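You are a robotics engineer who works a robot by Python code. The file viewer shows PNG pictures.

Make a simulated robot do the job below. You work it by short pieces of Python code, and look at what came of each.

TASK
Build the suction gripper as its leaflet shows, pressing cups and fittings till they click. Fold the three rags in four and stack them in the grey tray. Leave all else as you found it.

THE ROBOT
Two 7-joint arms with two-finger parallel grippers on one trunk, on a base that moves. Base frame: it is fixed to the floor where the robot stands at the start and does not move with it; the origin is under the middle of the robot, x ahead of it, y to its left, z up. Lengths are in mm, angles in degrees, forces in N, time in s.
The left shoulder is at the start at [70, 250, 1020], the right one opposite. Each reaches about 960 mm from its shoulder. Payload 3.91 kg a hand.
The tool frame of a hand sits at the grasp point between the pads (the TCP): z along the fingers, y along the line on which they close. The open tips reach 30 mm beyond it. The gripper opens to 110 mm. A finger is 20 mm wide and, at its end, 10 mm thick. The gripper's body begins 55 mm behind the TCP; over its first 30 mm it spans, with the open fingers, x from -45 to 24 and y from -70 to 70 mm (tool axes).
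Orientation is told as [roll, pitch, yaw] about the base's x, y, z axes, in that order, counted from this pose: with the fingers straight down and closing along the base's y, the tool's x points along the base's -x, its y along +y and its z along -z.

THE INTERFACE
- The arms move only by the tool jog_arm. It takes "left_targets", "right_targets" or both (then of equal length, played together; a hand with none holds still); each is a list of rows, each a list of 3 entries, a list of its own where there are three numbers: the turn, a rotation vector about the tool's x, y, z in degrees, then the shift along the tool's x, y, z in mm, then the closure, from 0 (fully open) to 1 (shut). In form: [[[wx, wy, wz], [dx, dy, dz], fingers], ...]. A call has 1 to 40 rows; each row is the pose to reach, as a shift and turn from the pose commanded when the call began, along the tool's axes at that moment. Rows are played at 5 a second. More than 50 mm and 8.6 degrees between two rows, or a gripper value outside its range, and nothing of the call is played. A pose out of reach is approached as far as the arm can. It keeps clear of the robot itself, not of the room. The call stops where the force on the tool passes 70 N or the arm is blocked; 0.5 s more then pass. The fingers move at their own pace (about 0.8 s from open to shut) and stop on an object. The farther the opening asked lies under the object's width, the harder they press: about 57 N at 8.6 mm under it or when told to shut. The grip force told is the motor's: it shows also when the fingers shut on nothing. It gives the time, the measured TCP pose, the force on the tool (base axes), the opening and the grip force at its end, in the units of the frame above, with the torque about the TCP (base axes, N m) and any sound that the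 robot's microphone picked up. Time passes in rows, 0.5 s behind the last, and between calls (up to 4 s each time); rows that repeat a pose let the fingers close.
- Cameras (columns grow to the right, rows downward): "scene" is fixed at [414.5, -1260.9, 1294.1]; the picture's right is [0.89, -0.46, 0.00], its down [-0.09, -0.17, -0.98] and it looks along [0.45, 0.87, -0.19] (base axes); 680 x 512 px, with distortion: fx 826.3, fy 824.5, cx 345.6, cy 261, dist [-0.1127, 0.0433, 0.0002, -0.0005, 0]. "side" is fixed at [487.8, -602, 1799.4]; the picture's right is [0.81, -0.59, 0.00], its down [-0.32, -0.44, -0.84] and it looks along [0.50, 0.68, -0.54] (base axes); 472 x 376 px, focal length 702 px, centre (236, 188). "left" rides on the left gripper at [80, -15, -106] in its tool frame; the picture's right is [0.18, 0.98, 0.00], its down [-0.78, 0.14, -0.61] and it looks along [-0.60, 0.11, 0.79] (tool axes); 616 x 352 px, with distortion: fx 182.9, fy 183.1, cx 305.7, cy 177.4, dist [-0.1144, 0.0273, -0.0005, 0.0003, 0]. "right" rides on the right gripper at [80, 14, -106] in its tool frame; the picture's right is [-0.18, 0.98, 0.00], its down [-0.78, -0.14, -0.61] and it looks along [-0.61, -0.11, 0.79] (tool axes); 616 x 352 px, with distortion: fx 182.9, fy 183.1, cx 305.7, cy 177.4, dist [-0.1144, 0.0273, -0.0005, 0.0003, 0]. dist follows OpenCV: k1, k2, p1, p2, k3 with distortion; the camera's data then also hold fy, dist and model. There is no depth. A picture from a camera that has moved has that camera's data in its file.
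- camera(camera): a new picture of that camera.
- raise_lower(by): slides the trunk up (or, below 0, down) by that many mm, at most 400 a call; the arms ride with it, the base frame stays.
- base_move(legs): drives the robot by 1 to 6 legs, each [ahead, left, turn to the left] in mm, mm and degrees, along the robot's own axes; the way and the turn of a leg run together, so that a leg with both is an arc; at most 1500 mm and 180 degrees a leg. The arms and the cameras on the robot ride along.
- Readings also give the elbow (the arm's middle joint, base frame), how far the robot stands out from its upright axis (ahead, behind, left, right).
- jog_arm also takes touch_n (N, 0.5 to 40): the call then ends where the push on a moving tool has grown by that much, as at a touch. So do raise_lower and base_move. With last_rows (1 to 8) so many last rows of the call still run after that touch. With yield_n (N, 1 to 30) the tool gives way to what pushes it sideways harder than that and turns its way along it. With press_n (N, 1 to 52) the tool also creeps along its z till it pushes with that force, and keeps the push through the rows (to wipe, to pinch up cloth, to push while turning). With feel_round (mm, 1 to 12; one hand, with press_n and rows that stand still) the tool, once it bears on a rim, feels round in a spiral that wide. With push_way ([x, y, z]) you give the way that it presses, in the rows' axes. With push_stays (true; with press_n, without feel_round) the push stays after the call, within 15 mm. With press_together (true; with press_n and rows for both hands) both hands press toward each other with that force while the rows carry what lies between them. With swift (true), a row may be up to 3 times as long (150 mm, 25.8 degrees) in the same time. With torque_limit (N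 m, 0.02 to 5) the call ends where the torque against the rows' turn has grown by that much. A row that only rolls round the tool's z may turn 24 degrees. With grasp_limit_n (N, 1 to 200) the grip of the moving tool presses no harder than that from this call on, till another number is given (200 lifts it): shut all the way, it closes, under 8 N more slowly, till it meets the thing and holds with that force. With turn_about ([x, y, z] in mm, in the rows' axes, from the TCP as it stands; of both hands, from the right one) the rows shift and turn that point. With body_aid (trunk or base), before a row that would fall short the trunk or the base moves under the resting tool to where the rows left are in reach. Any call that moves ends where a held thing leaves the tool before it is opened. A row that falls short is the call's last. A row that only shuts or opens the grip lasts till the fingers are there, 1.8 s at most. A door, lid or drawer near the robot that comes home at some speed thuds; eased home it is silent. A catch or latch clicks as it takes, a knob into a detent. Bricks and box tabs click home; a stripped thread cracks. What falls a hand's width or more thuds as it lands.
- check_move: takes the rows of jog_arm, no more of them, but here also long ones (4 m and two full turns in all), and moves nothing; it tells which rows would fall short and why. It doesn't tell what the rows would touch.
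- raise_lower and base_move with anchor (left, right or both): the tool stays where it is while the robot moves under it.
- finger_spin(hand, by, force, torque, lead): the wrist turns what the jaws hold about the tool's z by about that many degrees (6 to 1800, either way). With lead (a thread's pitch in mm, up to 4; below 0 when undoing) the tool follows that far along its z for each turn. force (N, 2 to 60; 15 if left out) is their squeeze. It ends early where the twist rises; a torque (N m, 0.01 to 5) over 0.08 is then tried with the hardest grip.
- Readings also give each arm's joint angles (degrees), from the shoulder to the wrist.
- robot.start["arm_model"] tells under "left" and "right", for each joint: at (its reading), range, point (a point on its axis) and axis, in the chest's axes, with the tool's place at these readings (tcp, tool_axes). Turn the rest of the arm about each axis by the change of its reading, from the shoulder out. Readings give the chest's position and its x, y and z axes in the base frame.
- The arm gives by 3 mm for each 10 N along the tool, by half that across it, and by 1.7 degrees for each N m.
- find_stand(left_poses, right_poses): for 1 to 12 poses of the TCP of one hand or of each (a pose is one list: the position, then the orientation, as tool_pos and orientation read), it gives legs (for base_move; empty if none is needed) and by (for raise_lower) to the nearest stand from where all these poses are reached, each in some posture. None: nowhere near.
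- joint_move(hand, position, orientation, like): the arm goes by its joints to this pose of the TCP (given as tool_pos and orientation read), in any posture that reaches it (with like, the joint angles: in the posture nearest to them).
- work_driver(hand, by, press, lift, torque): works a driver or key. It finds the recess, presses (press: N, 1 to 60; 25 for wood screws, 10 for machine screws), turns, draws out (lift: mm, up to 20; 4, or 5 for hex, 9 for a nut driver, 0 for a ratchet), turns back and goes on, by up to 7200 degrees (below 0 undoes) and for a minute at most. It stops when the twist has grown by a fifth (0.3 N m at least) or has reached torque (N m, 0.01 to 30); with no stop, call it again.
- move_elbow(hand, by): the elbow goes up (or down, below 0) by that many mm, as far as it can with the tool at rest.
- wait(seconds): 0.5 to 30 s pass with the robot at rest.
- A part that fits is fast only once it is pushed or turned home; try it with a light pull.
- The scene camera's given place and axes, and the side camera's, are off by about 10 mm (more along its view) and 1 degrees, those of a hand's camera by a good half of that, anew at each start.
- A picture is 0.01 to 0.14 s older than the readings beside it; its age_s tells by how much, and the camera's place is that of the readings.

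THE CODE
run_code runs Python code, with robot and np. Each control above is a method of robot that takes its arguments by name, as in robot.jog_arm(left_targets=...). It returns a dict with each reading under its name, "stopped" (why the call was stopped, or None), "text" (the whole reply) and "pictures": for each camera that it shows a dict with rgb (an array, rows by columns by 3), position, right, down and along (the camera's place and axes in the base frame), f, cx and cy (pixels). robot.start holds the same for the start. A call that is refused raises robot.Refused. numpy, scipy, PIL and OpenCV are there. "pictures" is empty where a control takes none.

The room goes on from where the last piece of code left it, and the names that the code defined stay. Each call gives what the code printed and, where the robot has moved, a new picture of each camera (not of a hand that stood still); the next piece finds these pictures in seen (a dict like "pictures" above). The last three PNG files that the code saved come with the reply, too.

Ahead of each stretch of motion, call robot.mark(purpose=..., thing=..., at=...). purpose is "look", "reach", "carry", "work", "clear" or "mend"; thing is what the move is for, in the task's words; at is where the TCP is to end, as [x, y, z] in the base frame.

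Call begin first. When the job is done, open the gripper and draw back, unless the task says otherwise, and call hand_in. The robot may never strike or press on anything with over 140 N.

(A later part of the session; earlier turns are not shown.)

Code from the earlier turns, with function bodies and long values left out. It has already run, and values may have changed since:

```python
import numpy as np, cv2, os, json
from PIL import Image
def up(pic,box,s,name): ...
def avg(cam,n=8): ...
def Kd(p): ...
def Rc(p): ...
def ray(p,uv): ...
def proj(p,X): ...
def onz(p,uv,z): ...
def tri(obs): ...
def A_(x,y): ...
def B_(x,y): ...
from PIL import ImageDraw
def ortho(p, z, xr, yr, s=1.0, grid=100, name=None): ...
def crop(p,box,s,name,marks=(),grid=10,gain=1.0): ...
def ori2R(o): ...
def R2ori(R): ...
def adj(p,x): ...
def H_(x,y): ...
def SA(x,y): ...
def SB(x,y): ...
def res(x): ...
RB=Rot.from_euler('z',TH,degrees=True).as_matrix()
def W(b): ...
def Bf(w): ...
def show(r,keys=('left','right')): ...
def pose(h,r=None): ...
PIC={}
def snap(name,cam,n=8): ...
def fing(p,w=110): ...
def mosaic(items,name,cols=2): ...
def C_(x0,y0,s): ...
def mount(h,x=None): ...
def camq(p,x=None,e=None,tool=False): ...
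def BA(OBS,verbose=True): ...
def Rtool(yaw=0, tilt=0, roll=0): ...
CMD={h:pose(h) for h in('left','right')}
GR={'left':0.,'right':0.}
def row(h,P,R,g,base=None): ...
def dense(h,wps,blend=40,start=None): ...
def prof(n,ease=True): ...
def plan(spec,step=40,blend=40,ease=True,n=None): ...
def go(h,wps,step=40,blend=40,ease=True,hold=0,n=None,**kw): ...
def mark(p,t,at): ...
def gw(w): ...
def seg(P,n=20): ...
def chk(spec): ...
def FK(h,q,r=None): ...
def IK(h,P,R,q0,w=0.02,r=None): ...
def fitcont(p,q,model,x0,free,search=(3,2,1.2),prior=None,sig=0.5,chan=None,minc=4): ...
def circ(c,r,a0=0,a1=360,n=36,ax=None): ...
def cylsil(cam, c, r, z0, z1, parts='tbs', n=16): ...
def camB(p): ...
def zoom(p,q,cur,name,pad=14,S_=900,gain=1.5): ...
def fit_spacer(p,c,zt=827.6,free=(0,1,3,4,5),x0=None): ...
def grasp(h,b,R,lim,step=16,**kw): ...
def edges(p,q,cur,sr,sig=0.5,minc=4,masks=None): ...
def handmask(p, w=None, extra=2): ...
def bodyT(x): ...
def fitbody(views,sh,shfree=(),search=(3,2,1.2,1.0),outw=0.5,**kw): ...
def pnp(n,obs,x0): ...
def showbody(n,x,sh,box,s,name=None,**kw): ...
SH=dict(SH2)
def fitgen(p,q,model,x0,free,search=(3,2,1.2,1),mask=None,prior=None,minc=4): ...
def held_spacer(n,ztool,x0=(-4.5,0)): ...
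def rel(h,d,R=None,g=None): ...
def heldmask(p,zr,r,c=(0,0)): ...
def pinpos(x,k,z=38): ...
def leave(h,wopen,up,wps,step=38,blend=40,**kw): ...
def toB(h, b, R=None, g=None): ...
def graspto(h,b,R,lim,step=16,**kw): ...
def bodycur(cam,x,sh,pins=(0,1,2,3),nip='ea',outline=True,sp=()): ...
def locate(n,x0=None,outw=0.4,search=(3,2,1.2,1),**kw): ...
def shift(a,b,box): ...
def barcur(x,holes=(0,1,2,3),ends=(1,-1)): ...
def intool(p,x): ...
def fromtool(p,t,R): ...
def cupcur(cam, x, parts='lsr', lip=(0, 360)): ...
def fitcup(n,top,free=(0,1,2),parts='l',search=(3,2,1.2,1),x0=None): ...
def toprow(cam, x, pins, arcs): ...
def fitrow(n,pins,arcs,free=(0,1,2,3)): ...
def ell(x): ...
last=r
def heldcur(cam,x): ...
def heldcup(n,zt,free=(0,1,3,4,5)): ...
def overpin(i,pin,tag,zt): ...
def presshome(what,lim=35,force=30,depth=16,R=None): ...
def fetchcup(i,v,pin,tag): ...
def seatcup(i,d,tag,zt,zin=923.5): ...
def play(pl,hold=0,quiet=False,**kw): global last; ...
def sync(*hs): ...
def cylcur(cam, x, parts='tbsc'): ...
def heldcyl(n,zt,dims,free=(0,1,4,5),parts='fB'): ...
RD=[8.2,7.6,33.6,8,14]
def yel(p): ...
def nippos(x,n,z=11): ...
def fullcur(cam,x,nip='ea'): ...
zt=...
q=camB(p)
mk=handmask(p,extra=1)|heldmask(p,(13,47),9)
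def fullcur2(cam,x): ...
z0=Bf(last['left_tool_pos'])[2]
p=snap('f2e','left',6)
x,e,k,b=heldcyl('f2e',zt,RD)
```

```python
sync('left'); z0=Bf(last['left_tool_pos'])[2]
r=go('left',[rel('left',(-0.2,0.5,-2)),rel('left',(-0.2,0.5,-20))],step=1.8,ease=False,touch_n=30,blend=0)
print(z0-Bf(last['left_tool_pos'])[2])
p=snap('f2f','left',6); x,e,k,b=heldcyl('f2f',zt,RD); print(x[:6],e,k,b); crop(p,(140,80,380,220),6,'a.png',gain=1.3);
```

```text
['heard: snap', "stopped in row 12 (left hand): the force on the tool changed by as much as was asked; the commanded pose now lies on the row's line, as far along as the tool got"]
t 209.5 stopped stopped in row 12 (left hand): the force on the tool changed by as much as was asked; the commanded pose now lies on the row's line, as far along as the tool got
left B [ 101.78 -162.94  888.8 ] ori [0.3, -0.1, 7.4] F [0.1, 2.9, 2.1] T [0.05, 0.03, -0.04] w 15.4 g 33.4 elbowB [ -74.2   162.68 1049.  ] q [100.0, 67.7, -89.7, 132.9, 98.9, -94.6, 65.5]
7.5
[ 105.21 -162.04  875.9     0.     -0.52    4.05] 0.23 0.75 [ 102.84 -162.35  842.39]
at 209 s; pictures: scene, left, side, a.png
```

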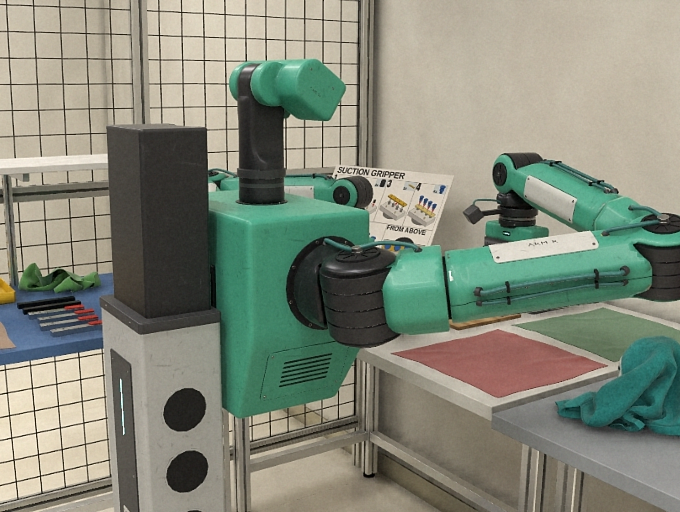

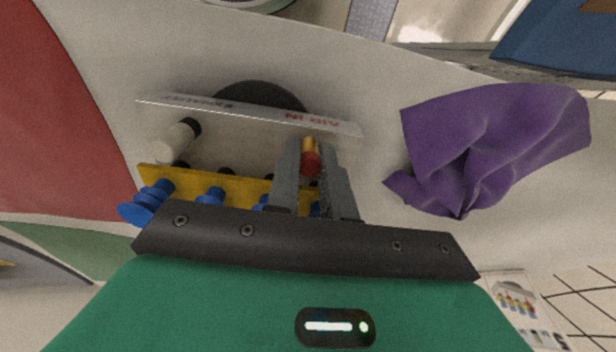

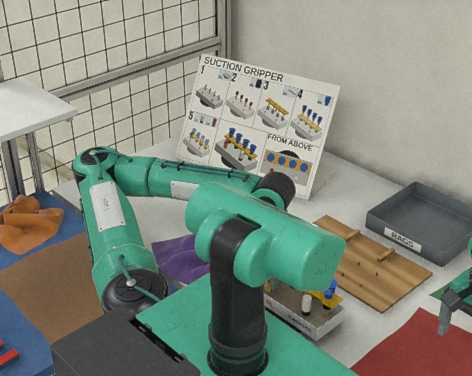

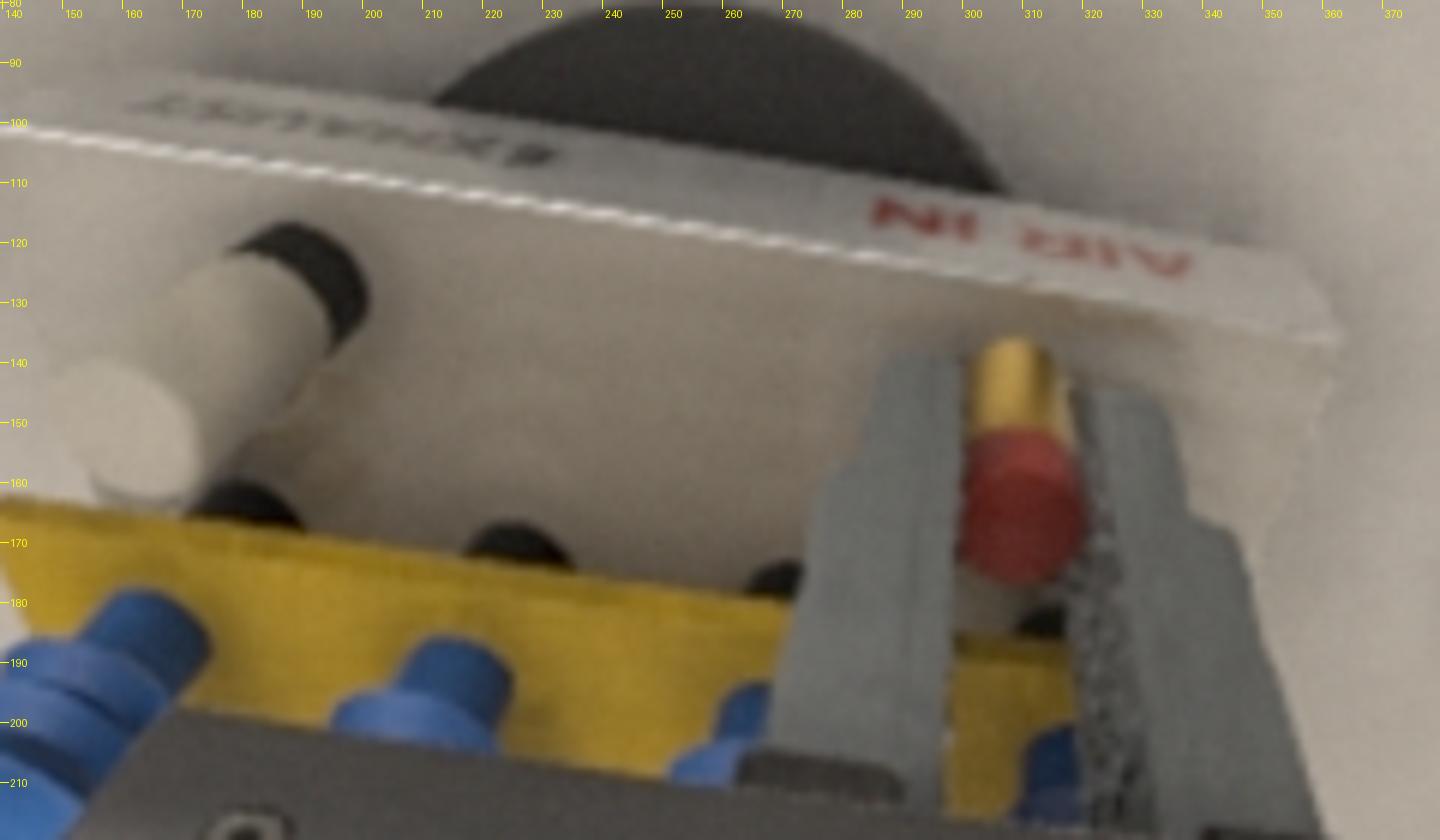

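```python
z0=Bf(last['left_tool_pos'])[2]
r=play({'left':[rel('left',(0,0,1.3)),rel('left',(0,0,2.6))]},hold=1); print('rose',Bf(last['left_tool_pos'])[2]-z0)
snap('r2','right'); snap('sd12','side'); snap('sc2','scene')
def top(n,ur,vr,s=2.0,z=803,name=None,grid=50,gain=1.0,marks=()):
    p=PIC[n]; q=camB(p)
    if gain!=1: q['rgb']=(255*(p['rgb']/255.)**(1/gain)).astype(np.uint8)
    im=Image.fromarray(ortho(q,z,ur,vr,s)); D=ImageDraw.Draw(im,'RGBA'); Wd,H=im.size
    for gx in np.arange(np.ceil(ur[0]/grid)*grid,ur[1],grid):
        y=(ur[1]-gx)*s;D.line([(0,y),(Wd,y)],fill=(0,255,255,55));D.text((2,y),str(int(gx)),fill=(255,255,0,255))
    for gy in np.arange(np.ceil(vr[0]/grid)*grid,vr[1],grid):
        x=(vr[1]-gy)*s;D.line([(x,0),(x,H)],fill=(0,255,255,55));D.text((x+2,2),str(int(gy)),fill=(255,255,0,255))
    for m in marks:
        m=np.array(m,float)
        if m.ndim==1: x,y=(vr[1]-m[1])*s,(ur[1]-m[0])*s; D.ellipse([x-4,y-4,x+4,y+4],outline=(255,255,255,255))
        else: D.line([((vr[1]-a[1])*s,(ur[1]-a[0])*s) for a in m],fill=(0,255,0,200))
    if name: im.save(name)
    return im
top('r2',(0,720),(-800,-250),1.6,801,'a.png',gain=1.3); top('l13',(-20,300),(-130,230),3.5,806,'b.png',gain=1.5); top('sc0',(0,750),(-760,-80),1.5,800.5,'c.png');
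```

```text
t 210.1 stopped None
left B [ 101.47 -163.    888.8 ] ori [0.3, -0.2, 7.5] F [2.7, 1.4, -6.2] T [0.02, -0.02, 0.06] w 15.4 g 33.2 elbowB [ -74.2   162.68 1049.  ] q [100.0, 67.8, -89.6, 133.1, 98.9, -94.6, 65.8]
rose 0.0
at 210 s; pictures: scene, side, a.png, b.png, c.png
```

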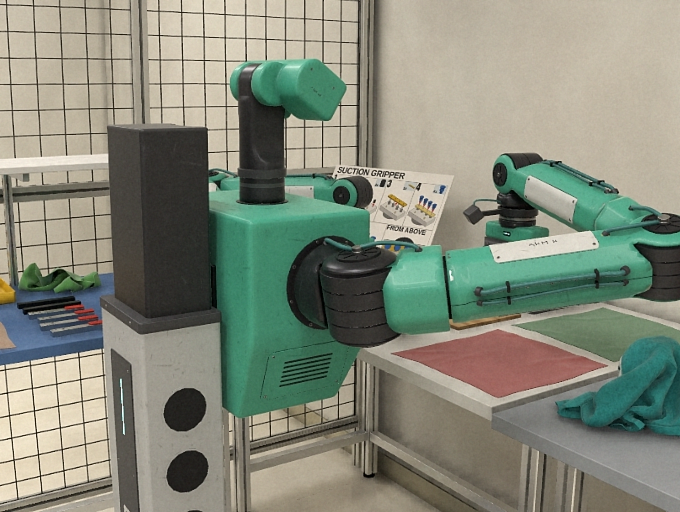

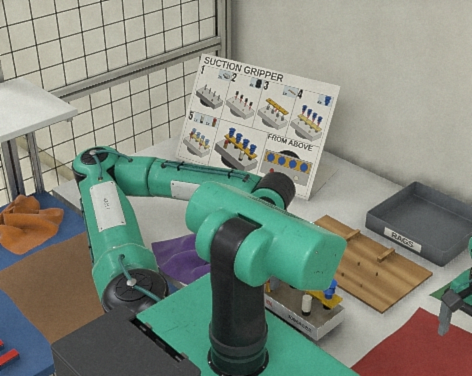

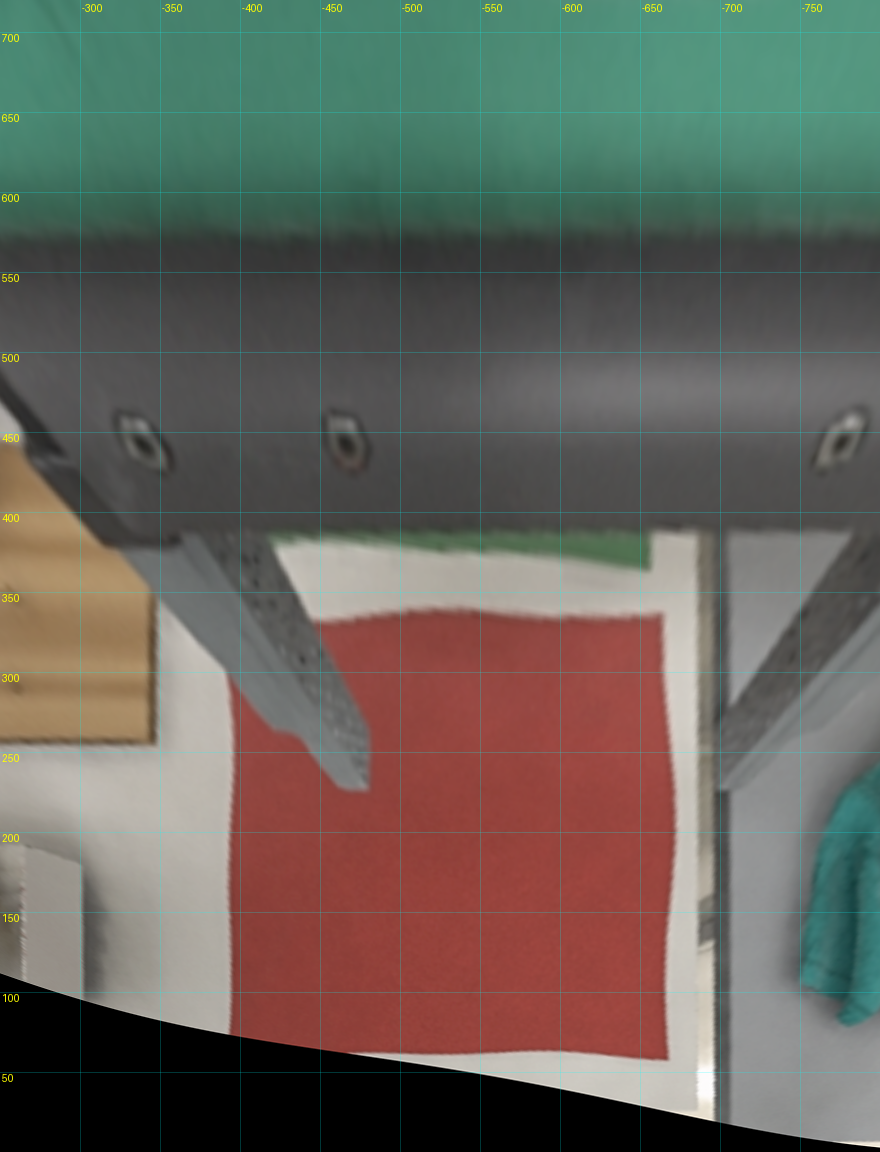

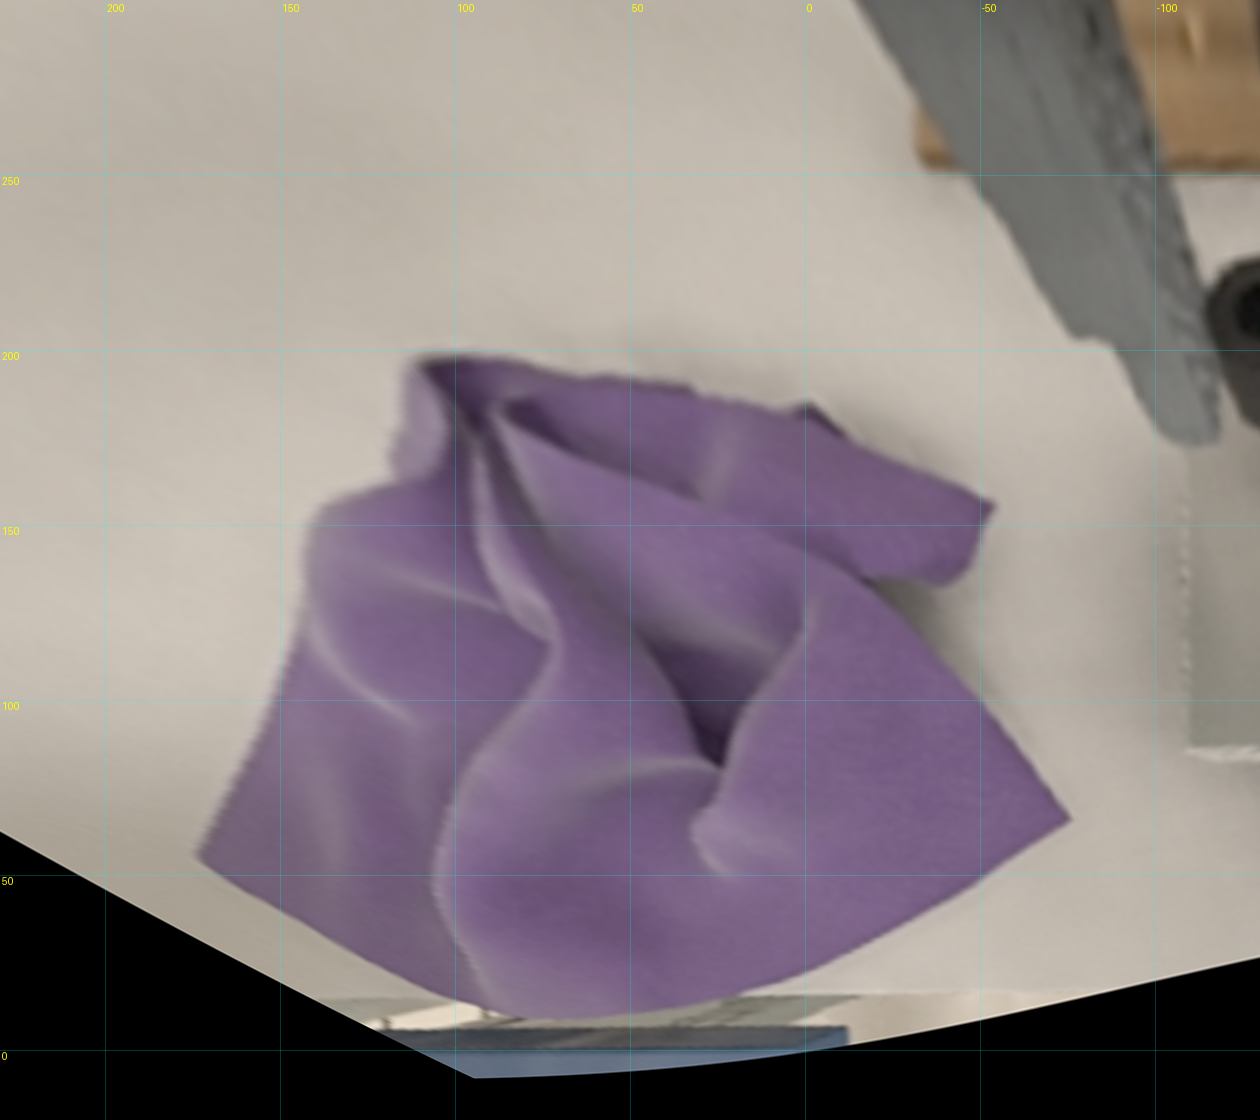

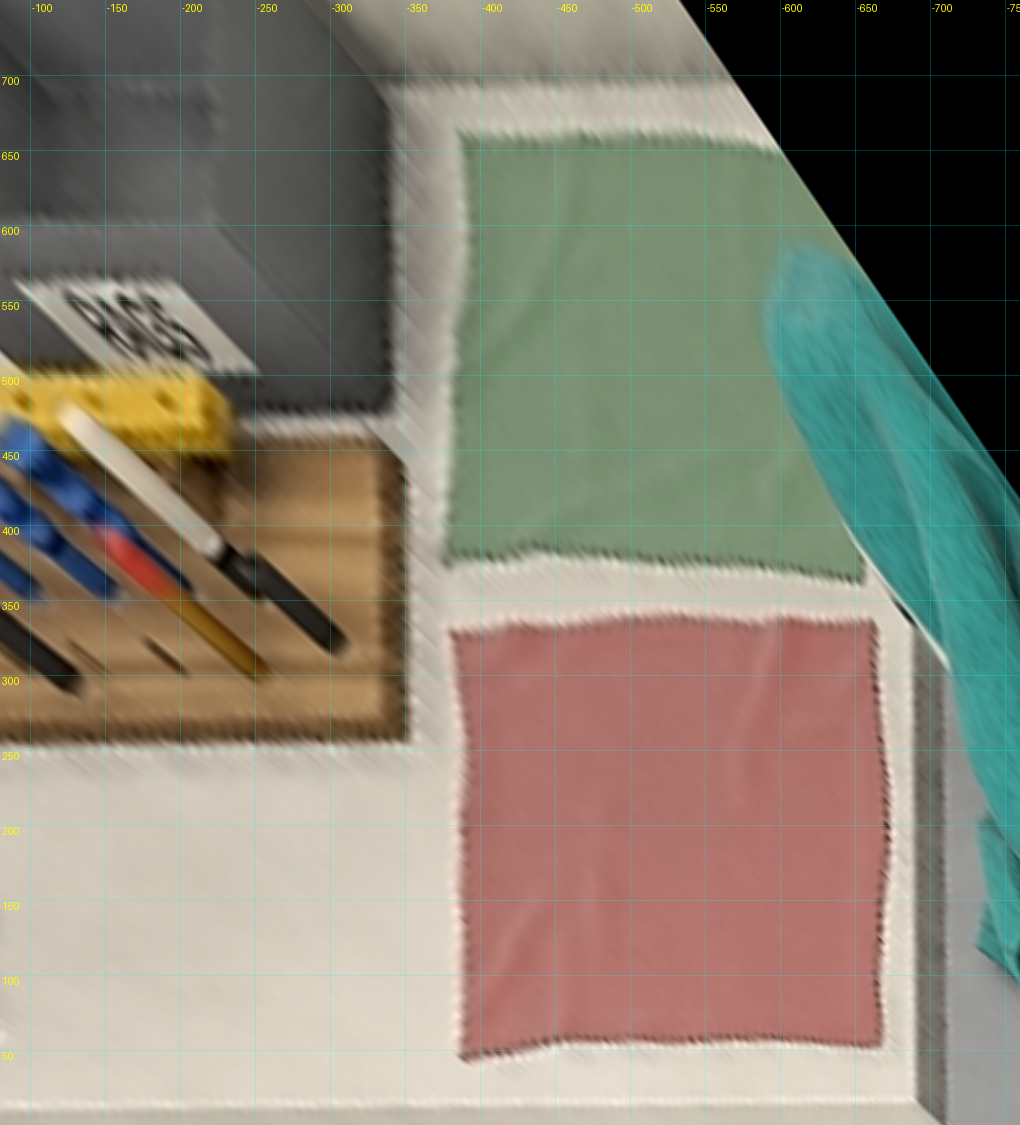

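```python
q=camB(PIC['sc2']); base=Bf([*last['robot x, y, heading'][:2],0]); print('base',base)
for yy in (-130,-150,-170):
    out=[]
    for uv in ((368,210),(368,335),(336,392),(245,415),(218,325),(226,500)):
        v=ray(q,uv); t=(base[1]+yy-q['position'][1])/v[1]; out.append(q['position']+t*v-base)
    print(yy,np.round(out))
crop(PIC['sc2'],(90,170,400,512),3,'a.png')
top('l27',(440,720),(-380,-80),3,848,'b.png',gain=1.4)
def reach(h,b,R,du=0,dv=0,dz=0,q0=None):
    r=dict(last); r['chest position']=np.array(last['chest position'])+RB@np.array([du,dv,dz])
    q0={'left':[104,45,-93,100,100,-92,30],'right':[100,38,-82,110,102,-98,40]}[h] if q0 is None else q0
    q,e=IK(h,W(b),R,np.array(q0,float),r=r); return np.round(q),round(e,1),np.round(Bf(FK(h,q,r)[2][3]))
for du,dv in ((110,-30),(130,-50)):
  print(du,dv)
  for h,b,y in (('left',(190,-410,833),-90),('right',(195,-645,833),90),('left',(150,-410,1010),-90),('right',(150,-645,1010),90),('left',(515,-405,833),-90),('right',(515,-640,833),90),('left',(515,-405,1010),-90),('left',(571,-165,1030),0),('left',(571,-310,850),0),('left',(230,-526,833),0),('right',(230,-526,833),0)):
    print(h,b,reach(h,b,Rtool(y),du,dv))
```

```text
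base [-308.96 -448.61    0.  ]
-130 [[ 160. -130. 1113.]
 [ 163. -130.  917.]
 [ 105. -130.  835.]
 [ -51. -130.  832.]
 [ -89. -130.  973.]
 [ -85. -130.  707.]]
-150 [[ 145. -150. 1116.]
 [ 149. -150.  925.]
 [  92. -150.  845.]
 [ -61. -150.  842.]
 [ -98. -150.  979.]
 [ -94. -150.  719.]]
-170 [[ 131. -170. 1120.]
 [ 135. -170.  932.]
 [  78. -170.  854.]
 [ -71. -170.  851.]
 [-108. -170.  986.]
 [-104. -170.  731.]]
110 -30
left (190, -410, 833) (array([ 96.,  31., -95., 129.,  93., -85.,   8.]), np.float64(0.0), array([ 221.,  -42., 1054.]))
right (195, -645, 833) (array([ 90.,  48., -89., 135.,  90., -91.,  -3.]), np.float64(0.0), array([  156., -1013.,  1018.]))
left (150, -410, 1010) (array([111.,  30., -78., 127., 118., -96.,  11.]), np.float64(0.0), array([ 200.,  -46., 1150.]))
right (150, -645, 1010) (array([ 102.,   45.,  -67.,  133.,  119., -106.,    5.]), np.float64(0.0), array([ 161., -999., 1090.]))
left (515, -405, 833) (array([ 93.,  16., -96.,  66.,  95., -87., -41.]), np.float64(0.0), array([ 259., -138., 1040.]))
right (515, -640, 833) (array([ 91.,  26., -91.,  71.,  91., -90., -45.]), np.float64(0.0), array([ 240., -888., 1023.]))
left (515, -405, 1010) (array([ 105.,   13.,  -89.,   58.,  101., -101.,  -44.]), np.float64(0.0), array([ 249., -158., 1124.]))
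left (571, -165, 1030) (array([ 108.,   25.,  -95.,   43.,   99., -104.,   17.]), np.float64(0.0), array([ 222.,  -77., 1131.]))
left (571, -310, 850) (array([ 95.,  19., -97.,  53.,  97., -88.,  34.]), np.float64(0.0), array([ 253., -119., 1049.]))
left (230, -526, 833) (array([ 97.,  13., -96., 112.,  95., -83.,  98.]), np.float64(0.0), array([ 261., -159., 1066.]))
right (230, -526, 833) (array([ 90.,  27., -90., 121.,  90., -90.,  94.]), np.float64(0.0), array([ 236., -896., 1021.]))
130 -50
left (190, -410, 833) (array([ 96.,  34., -95., 134.,  92., -85.,   9.]), np.float64(0.0), array([ 230.,  -43., 1054.]))
right (195, -645, 833) (array([ 90.,  44., -89., 137.,  90., -91.,   3.]), np.float64(0.0), array([  192., -1015.,  1017.]))
left (150, -410, 1010) (array([112.,  33., -77., 131., 120., -96.,  12.]), np.float64(0.0), array([ 208.,  -47., 1152.]))
right (150, -645, 1010) (array([ 103.,   41.,  -67.,  135.,  120., -104.,   10.]), np.float64(0.0), array([ 196., -998., 1099.]))
left (515, -405, 833) (array([ 94.,  21., -96.,  73.,  95., -87., -38.]), np.float64(0.0), array([ 270., -128., 1042.]))
right (515, -640, 833) (array([ 91.,  26., -90.,  76.,  91., -90., -40.]), np.float64(0.0), array([ 260., -908., 1023.]))
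left (515, -405, 1010) (array([ 106.,   18.,  -89.,   66.,  101., -101.,  -41.]), np.float64(0.0), array([ 262., -145., 1123.]))
left (571, -165, 1030) (array([ 108.,   31.,  -95.,   50.,   99., -104.,   20.]), np.float64(0.0), array([ 226.,  -64., 1130.]))
left (571, -310, 850) (array([ 95.,  24., -97.,  61.,  97., -88.,  36.]), np.float64(0.0), array([ 262., -106., 1051.]))
left (230, -526, 833) (array([ 97.,  16., -96., 117.,  94., -83., 100.]), np.float64(0.0), array([ 277., -161., 1067.]))
right (230, -526, 833) (array([ 90.,  24., -90., 122.,  91., -90.,  99.]), np.float64(0.0), array([ 265., -895., 1022.]))
at 210 s; pictures: a.png, b.png
```

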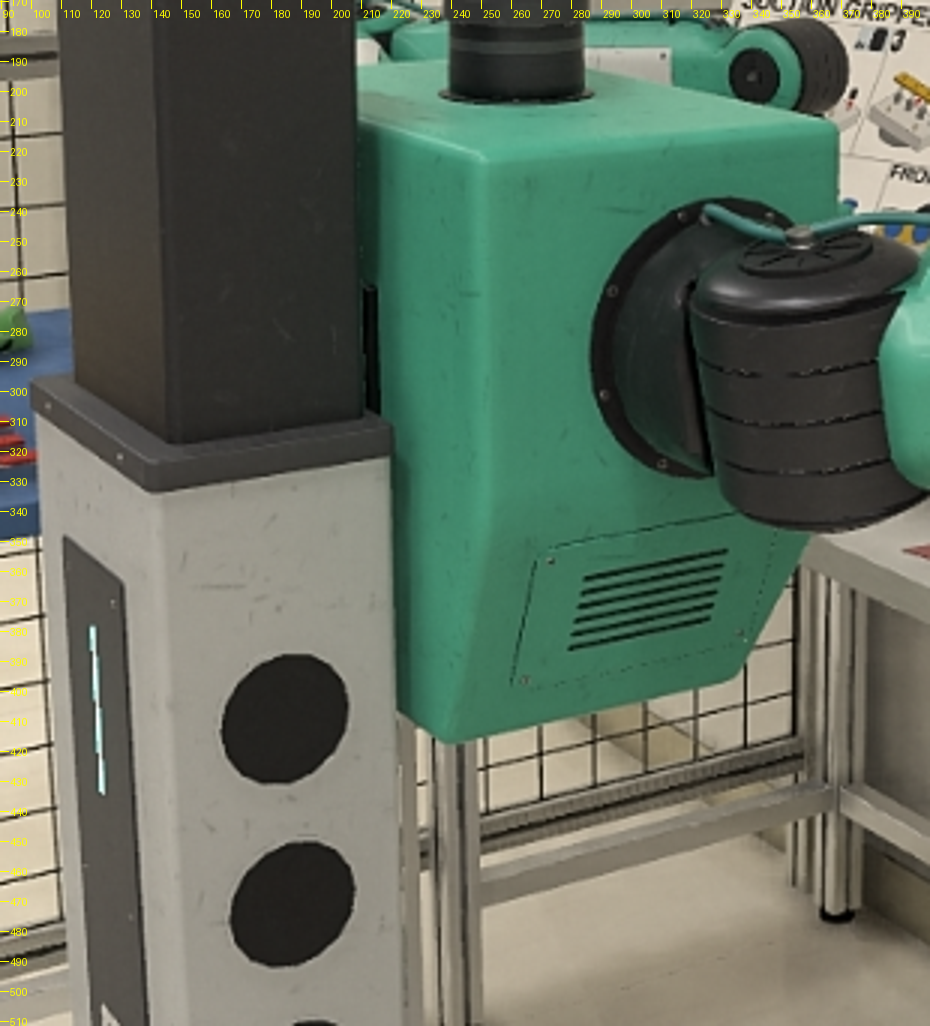

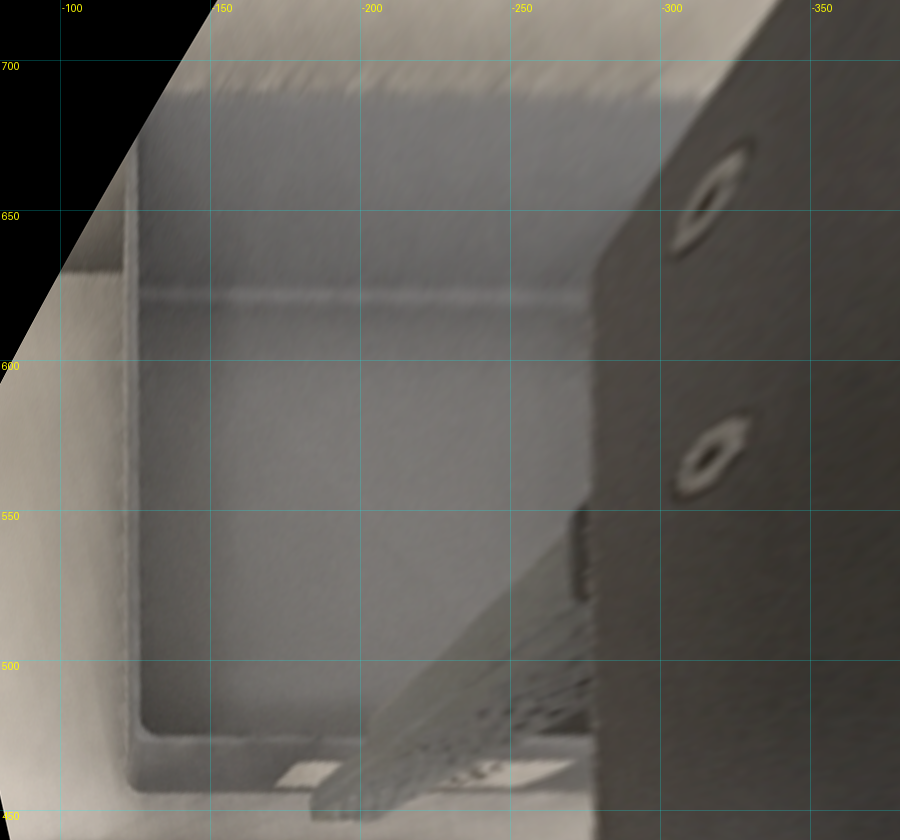

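```python
mark('clear','red fitting',W([80,-385,950]))
g=gw(32); first={'left':(*CMD['left'],g),'right':(*CMD['right'],GR['right'])}; GR['left']=g
pl_=plan({'left':[rel('left',(0,0,72)),(W([85,-330,962]),Rtool(-70),gw(56)),(W([77,-388,945]),Rtool(-90))],'right':[(W([85,-617,945]),Rtool(90),gw(56))]},step=40,blend=25)
for h in pl_: pl_[h]=[first[h]]+pl_[h]
c=chk(pl_)
if 'every row' in c['text']:
    r=play(pl_,grasp_limit_n=200)
    p=snap('g1','left',8); crop(p,(0,0,616,352),2.4,'a.png',grid=0)
```

```text
every row is in reach
t 215.7 stopped None
left B [  73.4  -389.97  945.2 ] ori [-0.2, 0.1, -83.2] F [0.0, 0.1, 0.1] T [-0.03, 0.0, 0.01] w 55.2 g 0.1 elbowB [ 113.    -24.66 1088.3 ] q [100.3, 28.7, -79.5, 126.8, 106.5, -96.7, 9.2]
right B [  83.39 -617.32  946.1 ] ori [0.2, -0.1, 97.2] F [-0.1, 0.1, 0.0] T [-0.01, -0.02, -0.01] w 56.0 g 0.1 elbowB [  50.07 -975.97 1051.  ] q [95.0, 46.4, -73.2, 132.1, 106.6, -102.5, -1.8]
at 216 s; pictures: scene, right, left, side, a.png
```

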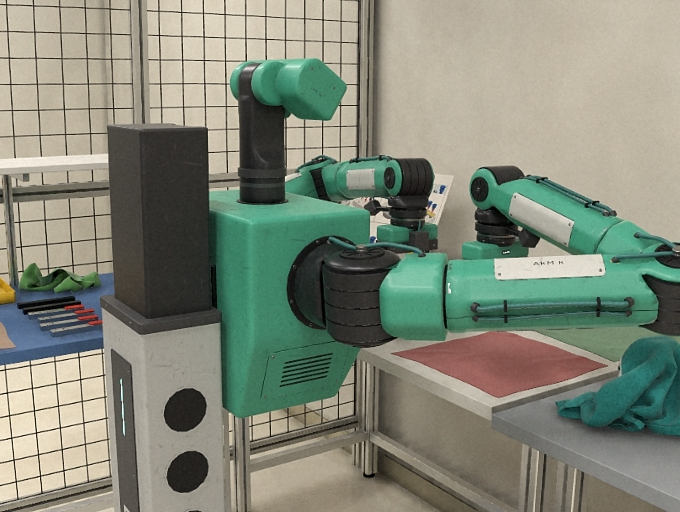

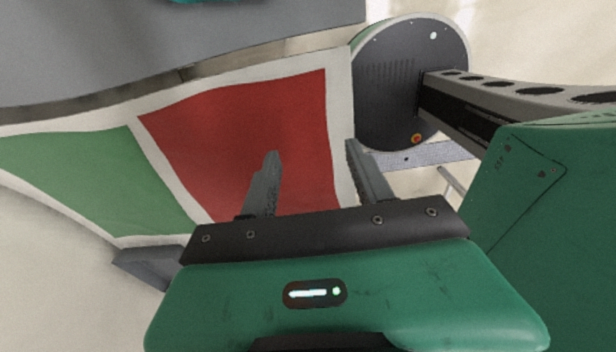

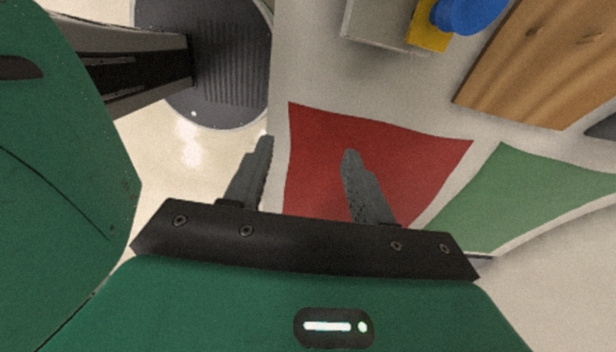

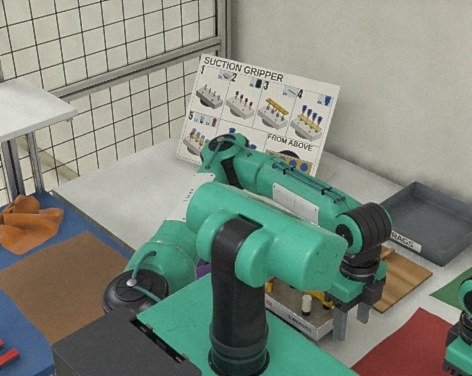

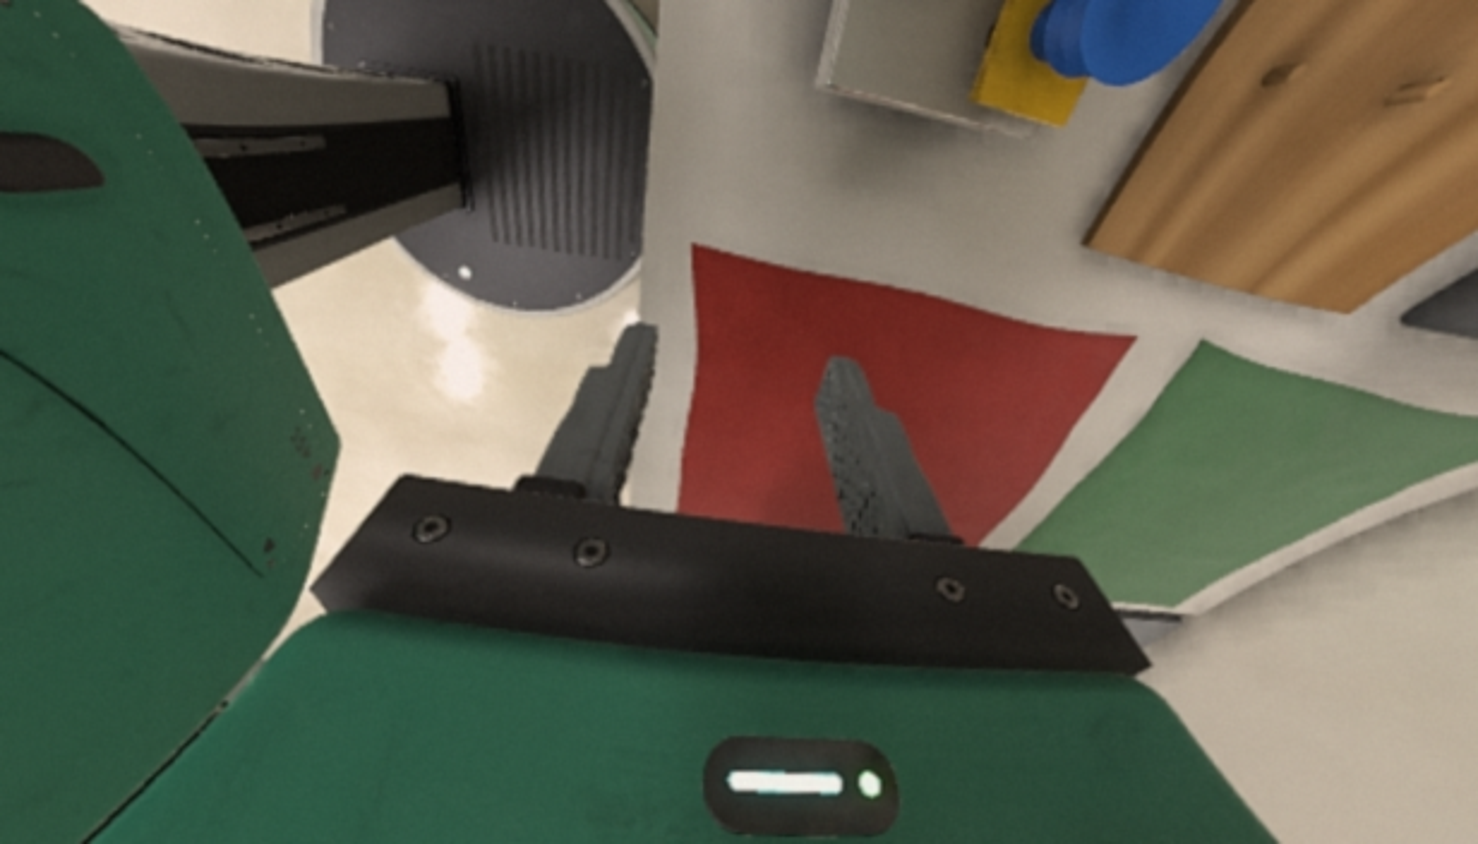

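```python
mark('reach','red rag',W([186,-418,833]))
r=robot.base_move(legs=[[110,-30,0]]); last=r; sync('left','right'); show(r); print(Bf([*r['robot x, y, heading'][:2],0]),r['robot x, y, heading'])
snap('ra_l','left');snap('ra_r','right')
mosaic([top('ra_l',(0,420),(-720,-320),1.9,804,gain=1.3),top('ra_r',(0,420),(-720,-320),1.9,799,gain=1.3)],'a.png')
```

```text
t 217.5 stopped None
left B [ 179.36 -420.09  945.3 ] ori [0.0, -0.1, -83.1] F [0.2, -0.1, -0.2] T [0.01, 0.04, 0.0] w 55.2 g 0.1 elbowB [ 217.86  -54.74 1088.2 ] q [100.3, 28.8, -79.5, 126.9, 106.4, -96.6, 9.3]
right B [ 190.18 -648.05  945.9 ] ori [0.2, -0.1, 97.3] F [-0.2, 0.2, -0.2] T [-0.03, -0.03, -0.01] w 56.0 g 0.0 elbowB [  156.98 -1006.61  1050.8 ] q [95.1, 46.4, -73.2, 132.2, 106.6, -102.5, -1.8]
[-200.66 -482.56    0.  ] [932.4, -99.9, 7.5]
at 218 s; pictures: scene, right, left, side, a.png
```

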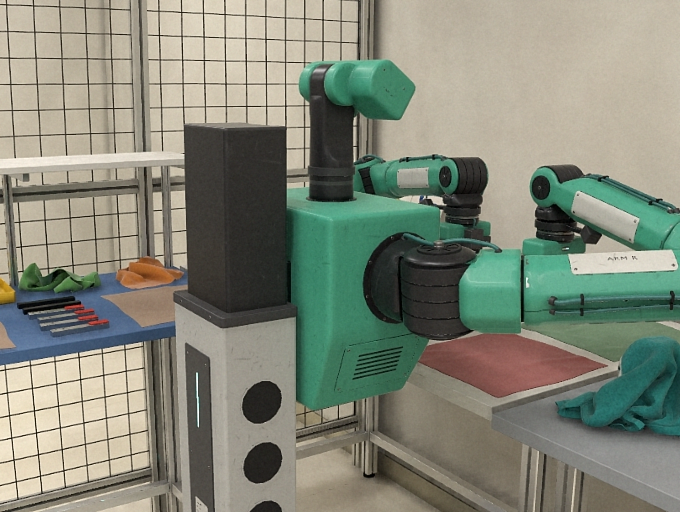

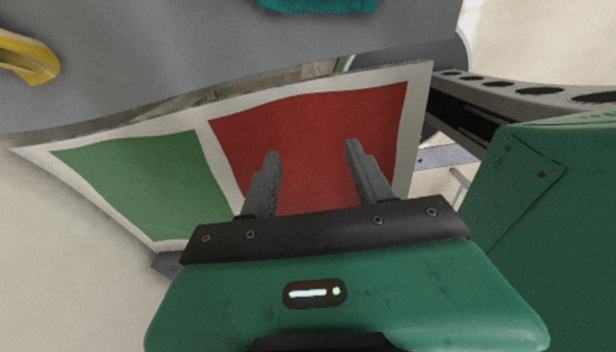

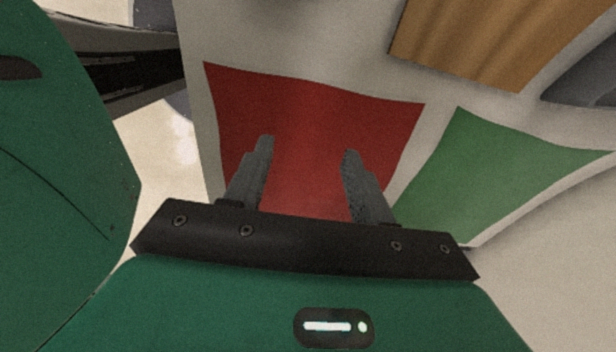

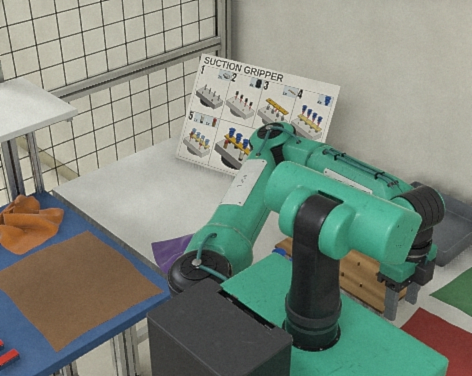

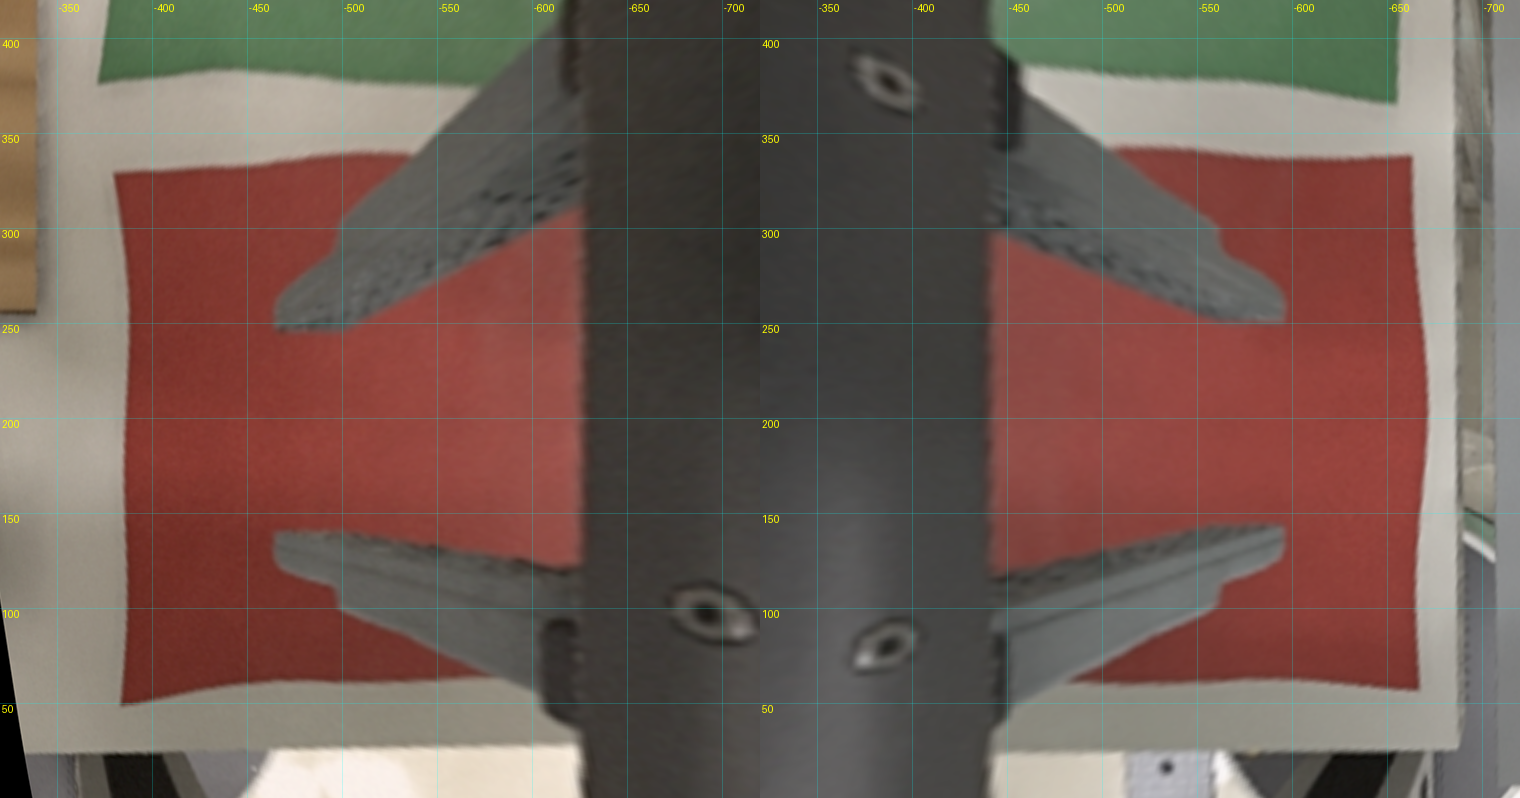

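```python
def pinch(hs,force=7,settle=6,nclose=9):
    pl_={h:[(*CMD[h],GR[h])]*settle+[(*CMD[h],GR[h]+(1-GR[h])*(k+1)/nclose) for k in range(nclose)]+[(*CMD[h],1.0)] for h in hs}
    return play(pl_,press_n=force)
r=play(plan({'left':[(W([192,-411,840]),Rtool(-90))],'right':[(W([198,-646,835]),Rtool(90))]},step=28))
if abs(r['left_wrist_force'][2])<6 and abs(r['right_wrist_force'][2])<6:
    r=pinch(('left','right'))
snap('rb_l','left');snap('rb_r','right')
mosaic([crop(PIC['rb_l'],(130,40,490,230),3.5,None,gain=1.5),crop(PIC['rb_r'],(130,40,490,230),3.5,None,gain=1.5)],'a.png',1)
```

```text
t 219.2 stopped None
left B [ 192.05 -410.61  839.8 ] ori [-0.1, -0.2, -83.2] F [0.1, -0.1, -0.2] T [0.03, 0.02, 0.02] w 55.2 g 0.0 elbowB [ 217.52  -40.68 1020.9 ] q [90.1, 31.1, -88.0, 128.9, 91.2, -91.4, 7.1]
right B [ 197.77 -646.18  835.2 ] ori [0.2, -0.1, 97.4] F [-0.3, 0.1, 0.0] T [-0.02, -0.04, -0.01] w 56.0 g 0.2 elbowB [  152.37 -1011.98   989.1 ] q [83.0, 47.5, -81.0, 134.2, 89.2, -95.9, -3.7]
t 223.3 stopped None
left B [ 192.27 -411.24  834.2 ] ori [0.3, 0.1, -82.8] F [-0.3, 0.1, 6.9] T [0.11, 0.05, 0.02] w 2.5 g 56.9 elbowB [ 218.3   -41.69 1018.  ] q [89.5, 30.9, -88.5, 128.8, 90.0, -91.3, 7.6]
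right B [ 197.66 -645.46  829.5 ] ori [0.0, 0.1, 97.3] F [-1.2, -0.4, 7.4] T [-0.04, -0.03, -0.02] w 2.5 g 56.5 elbowB [  153.56 -1011.32   984.9 ] q [82.3, 47.3, -81.5, 134.1, 88.1, -95.8, -3.6]
at 223 s; pictures: scene, right, left, side, a.png
```

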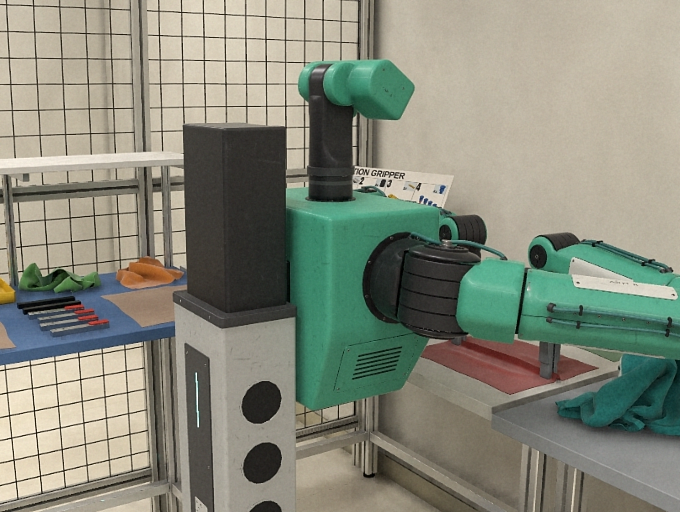

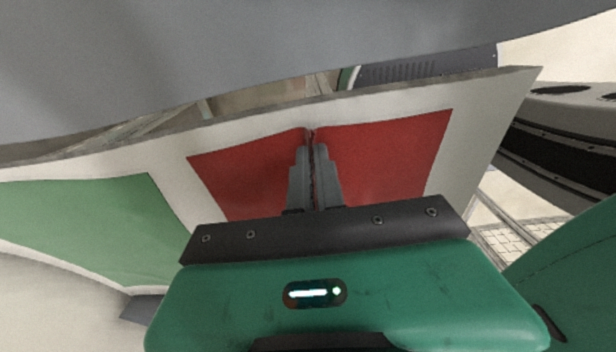

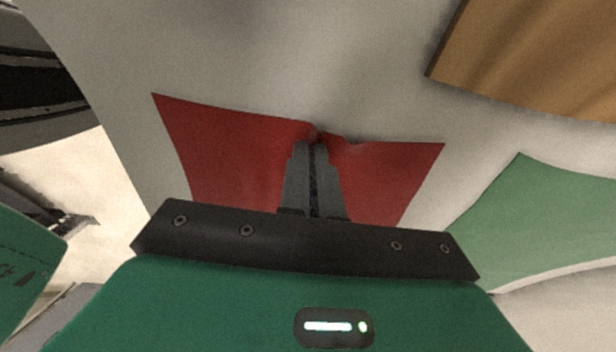

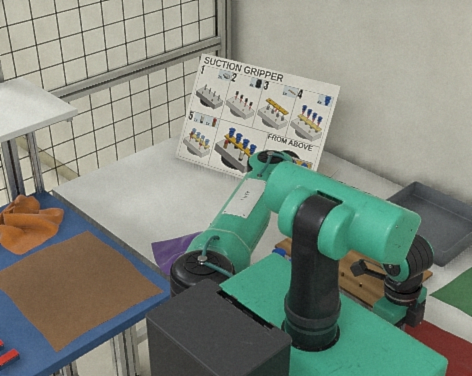

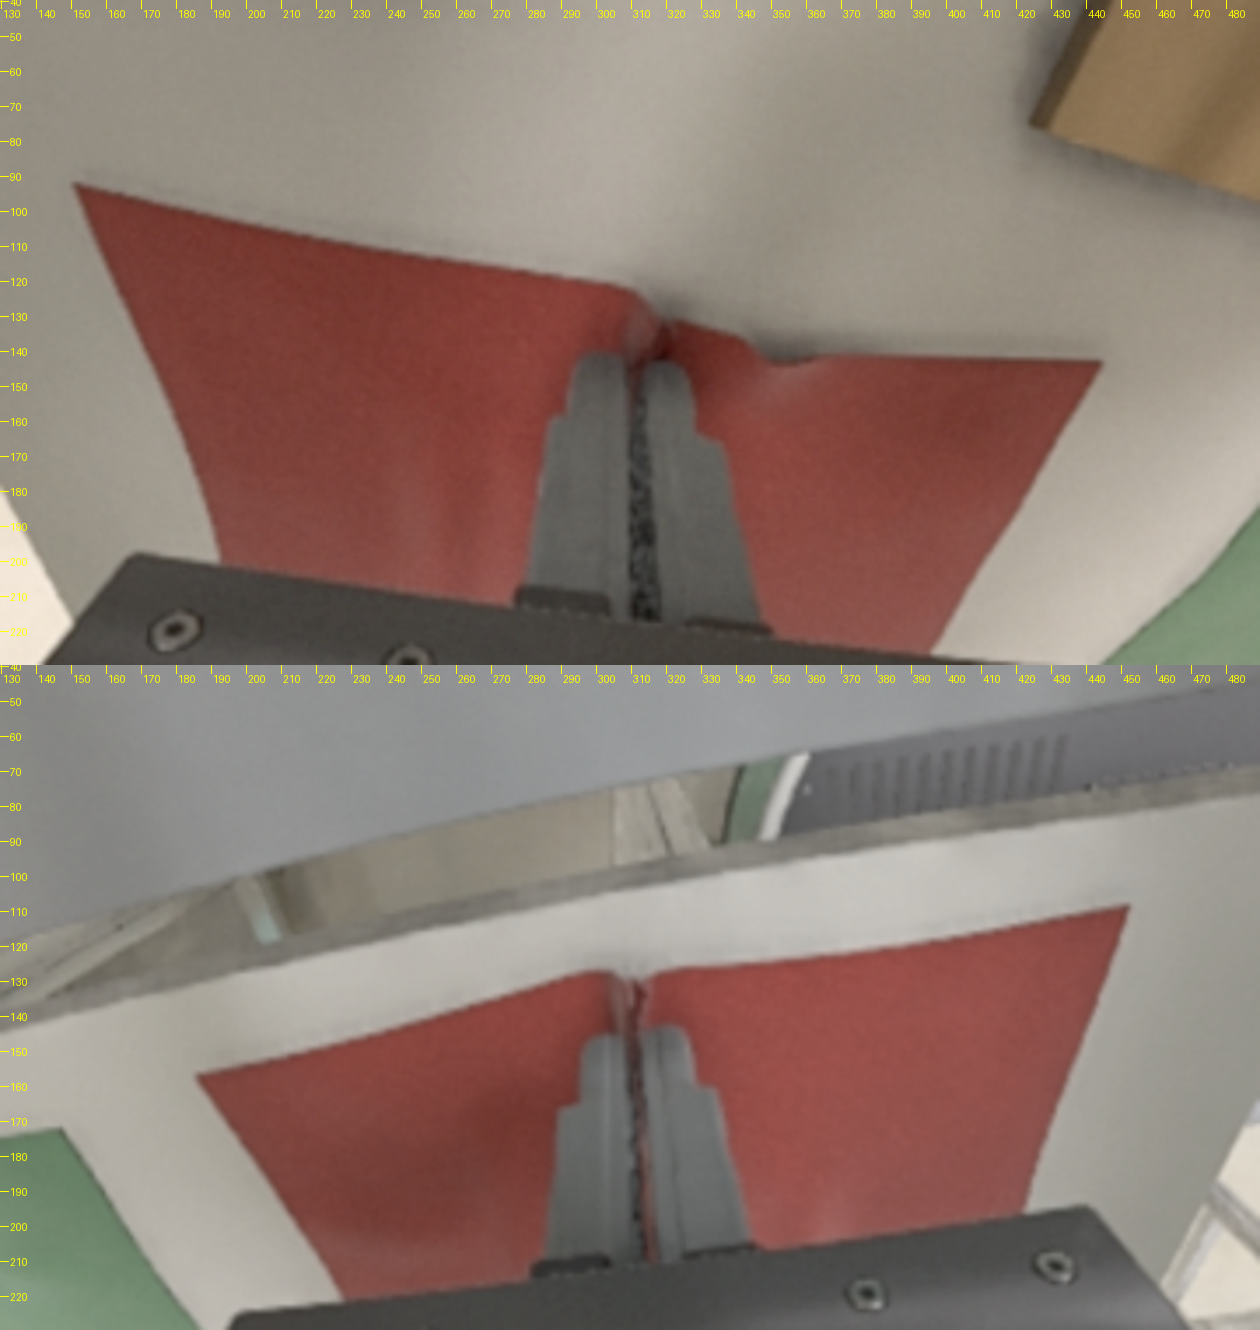

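```python
show(last)
```

```text
t 223.3 stopped None
left B [ 192.27 -411.24  834.2 ] ori [0.3, 0.1, -82.8] F [-0.3, 0.1, 6.9] T [0.11, 0.05, 0.02] w 2.5 g 56.9 elbowB [ 218.3   -41.69 1018.  ] q [89.5, 30.9, -88.5, 128.8, 90.0, -91.3, 7.6]
right B [ 197.66 -645.46  829.5 ] ori [0.0, 0.1, 97.3] F [-1.2, -0.4, 7.4] T [-0.04, -0.03, -0.02] w 2.5 g 56.5 elbowB [  153.56 -1011.32   984.9 ] q [82.3, 47.3, -81.5, 134.1, 88.1, -95.8, -3.6]
at 223 s; pictures: none, as the robot has not moved
```

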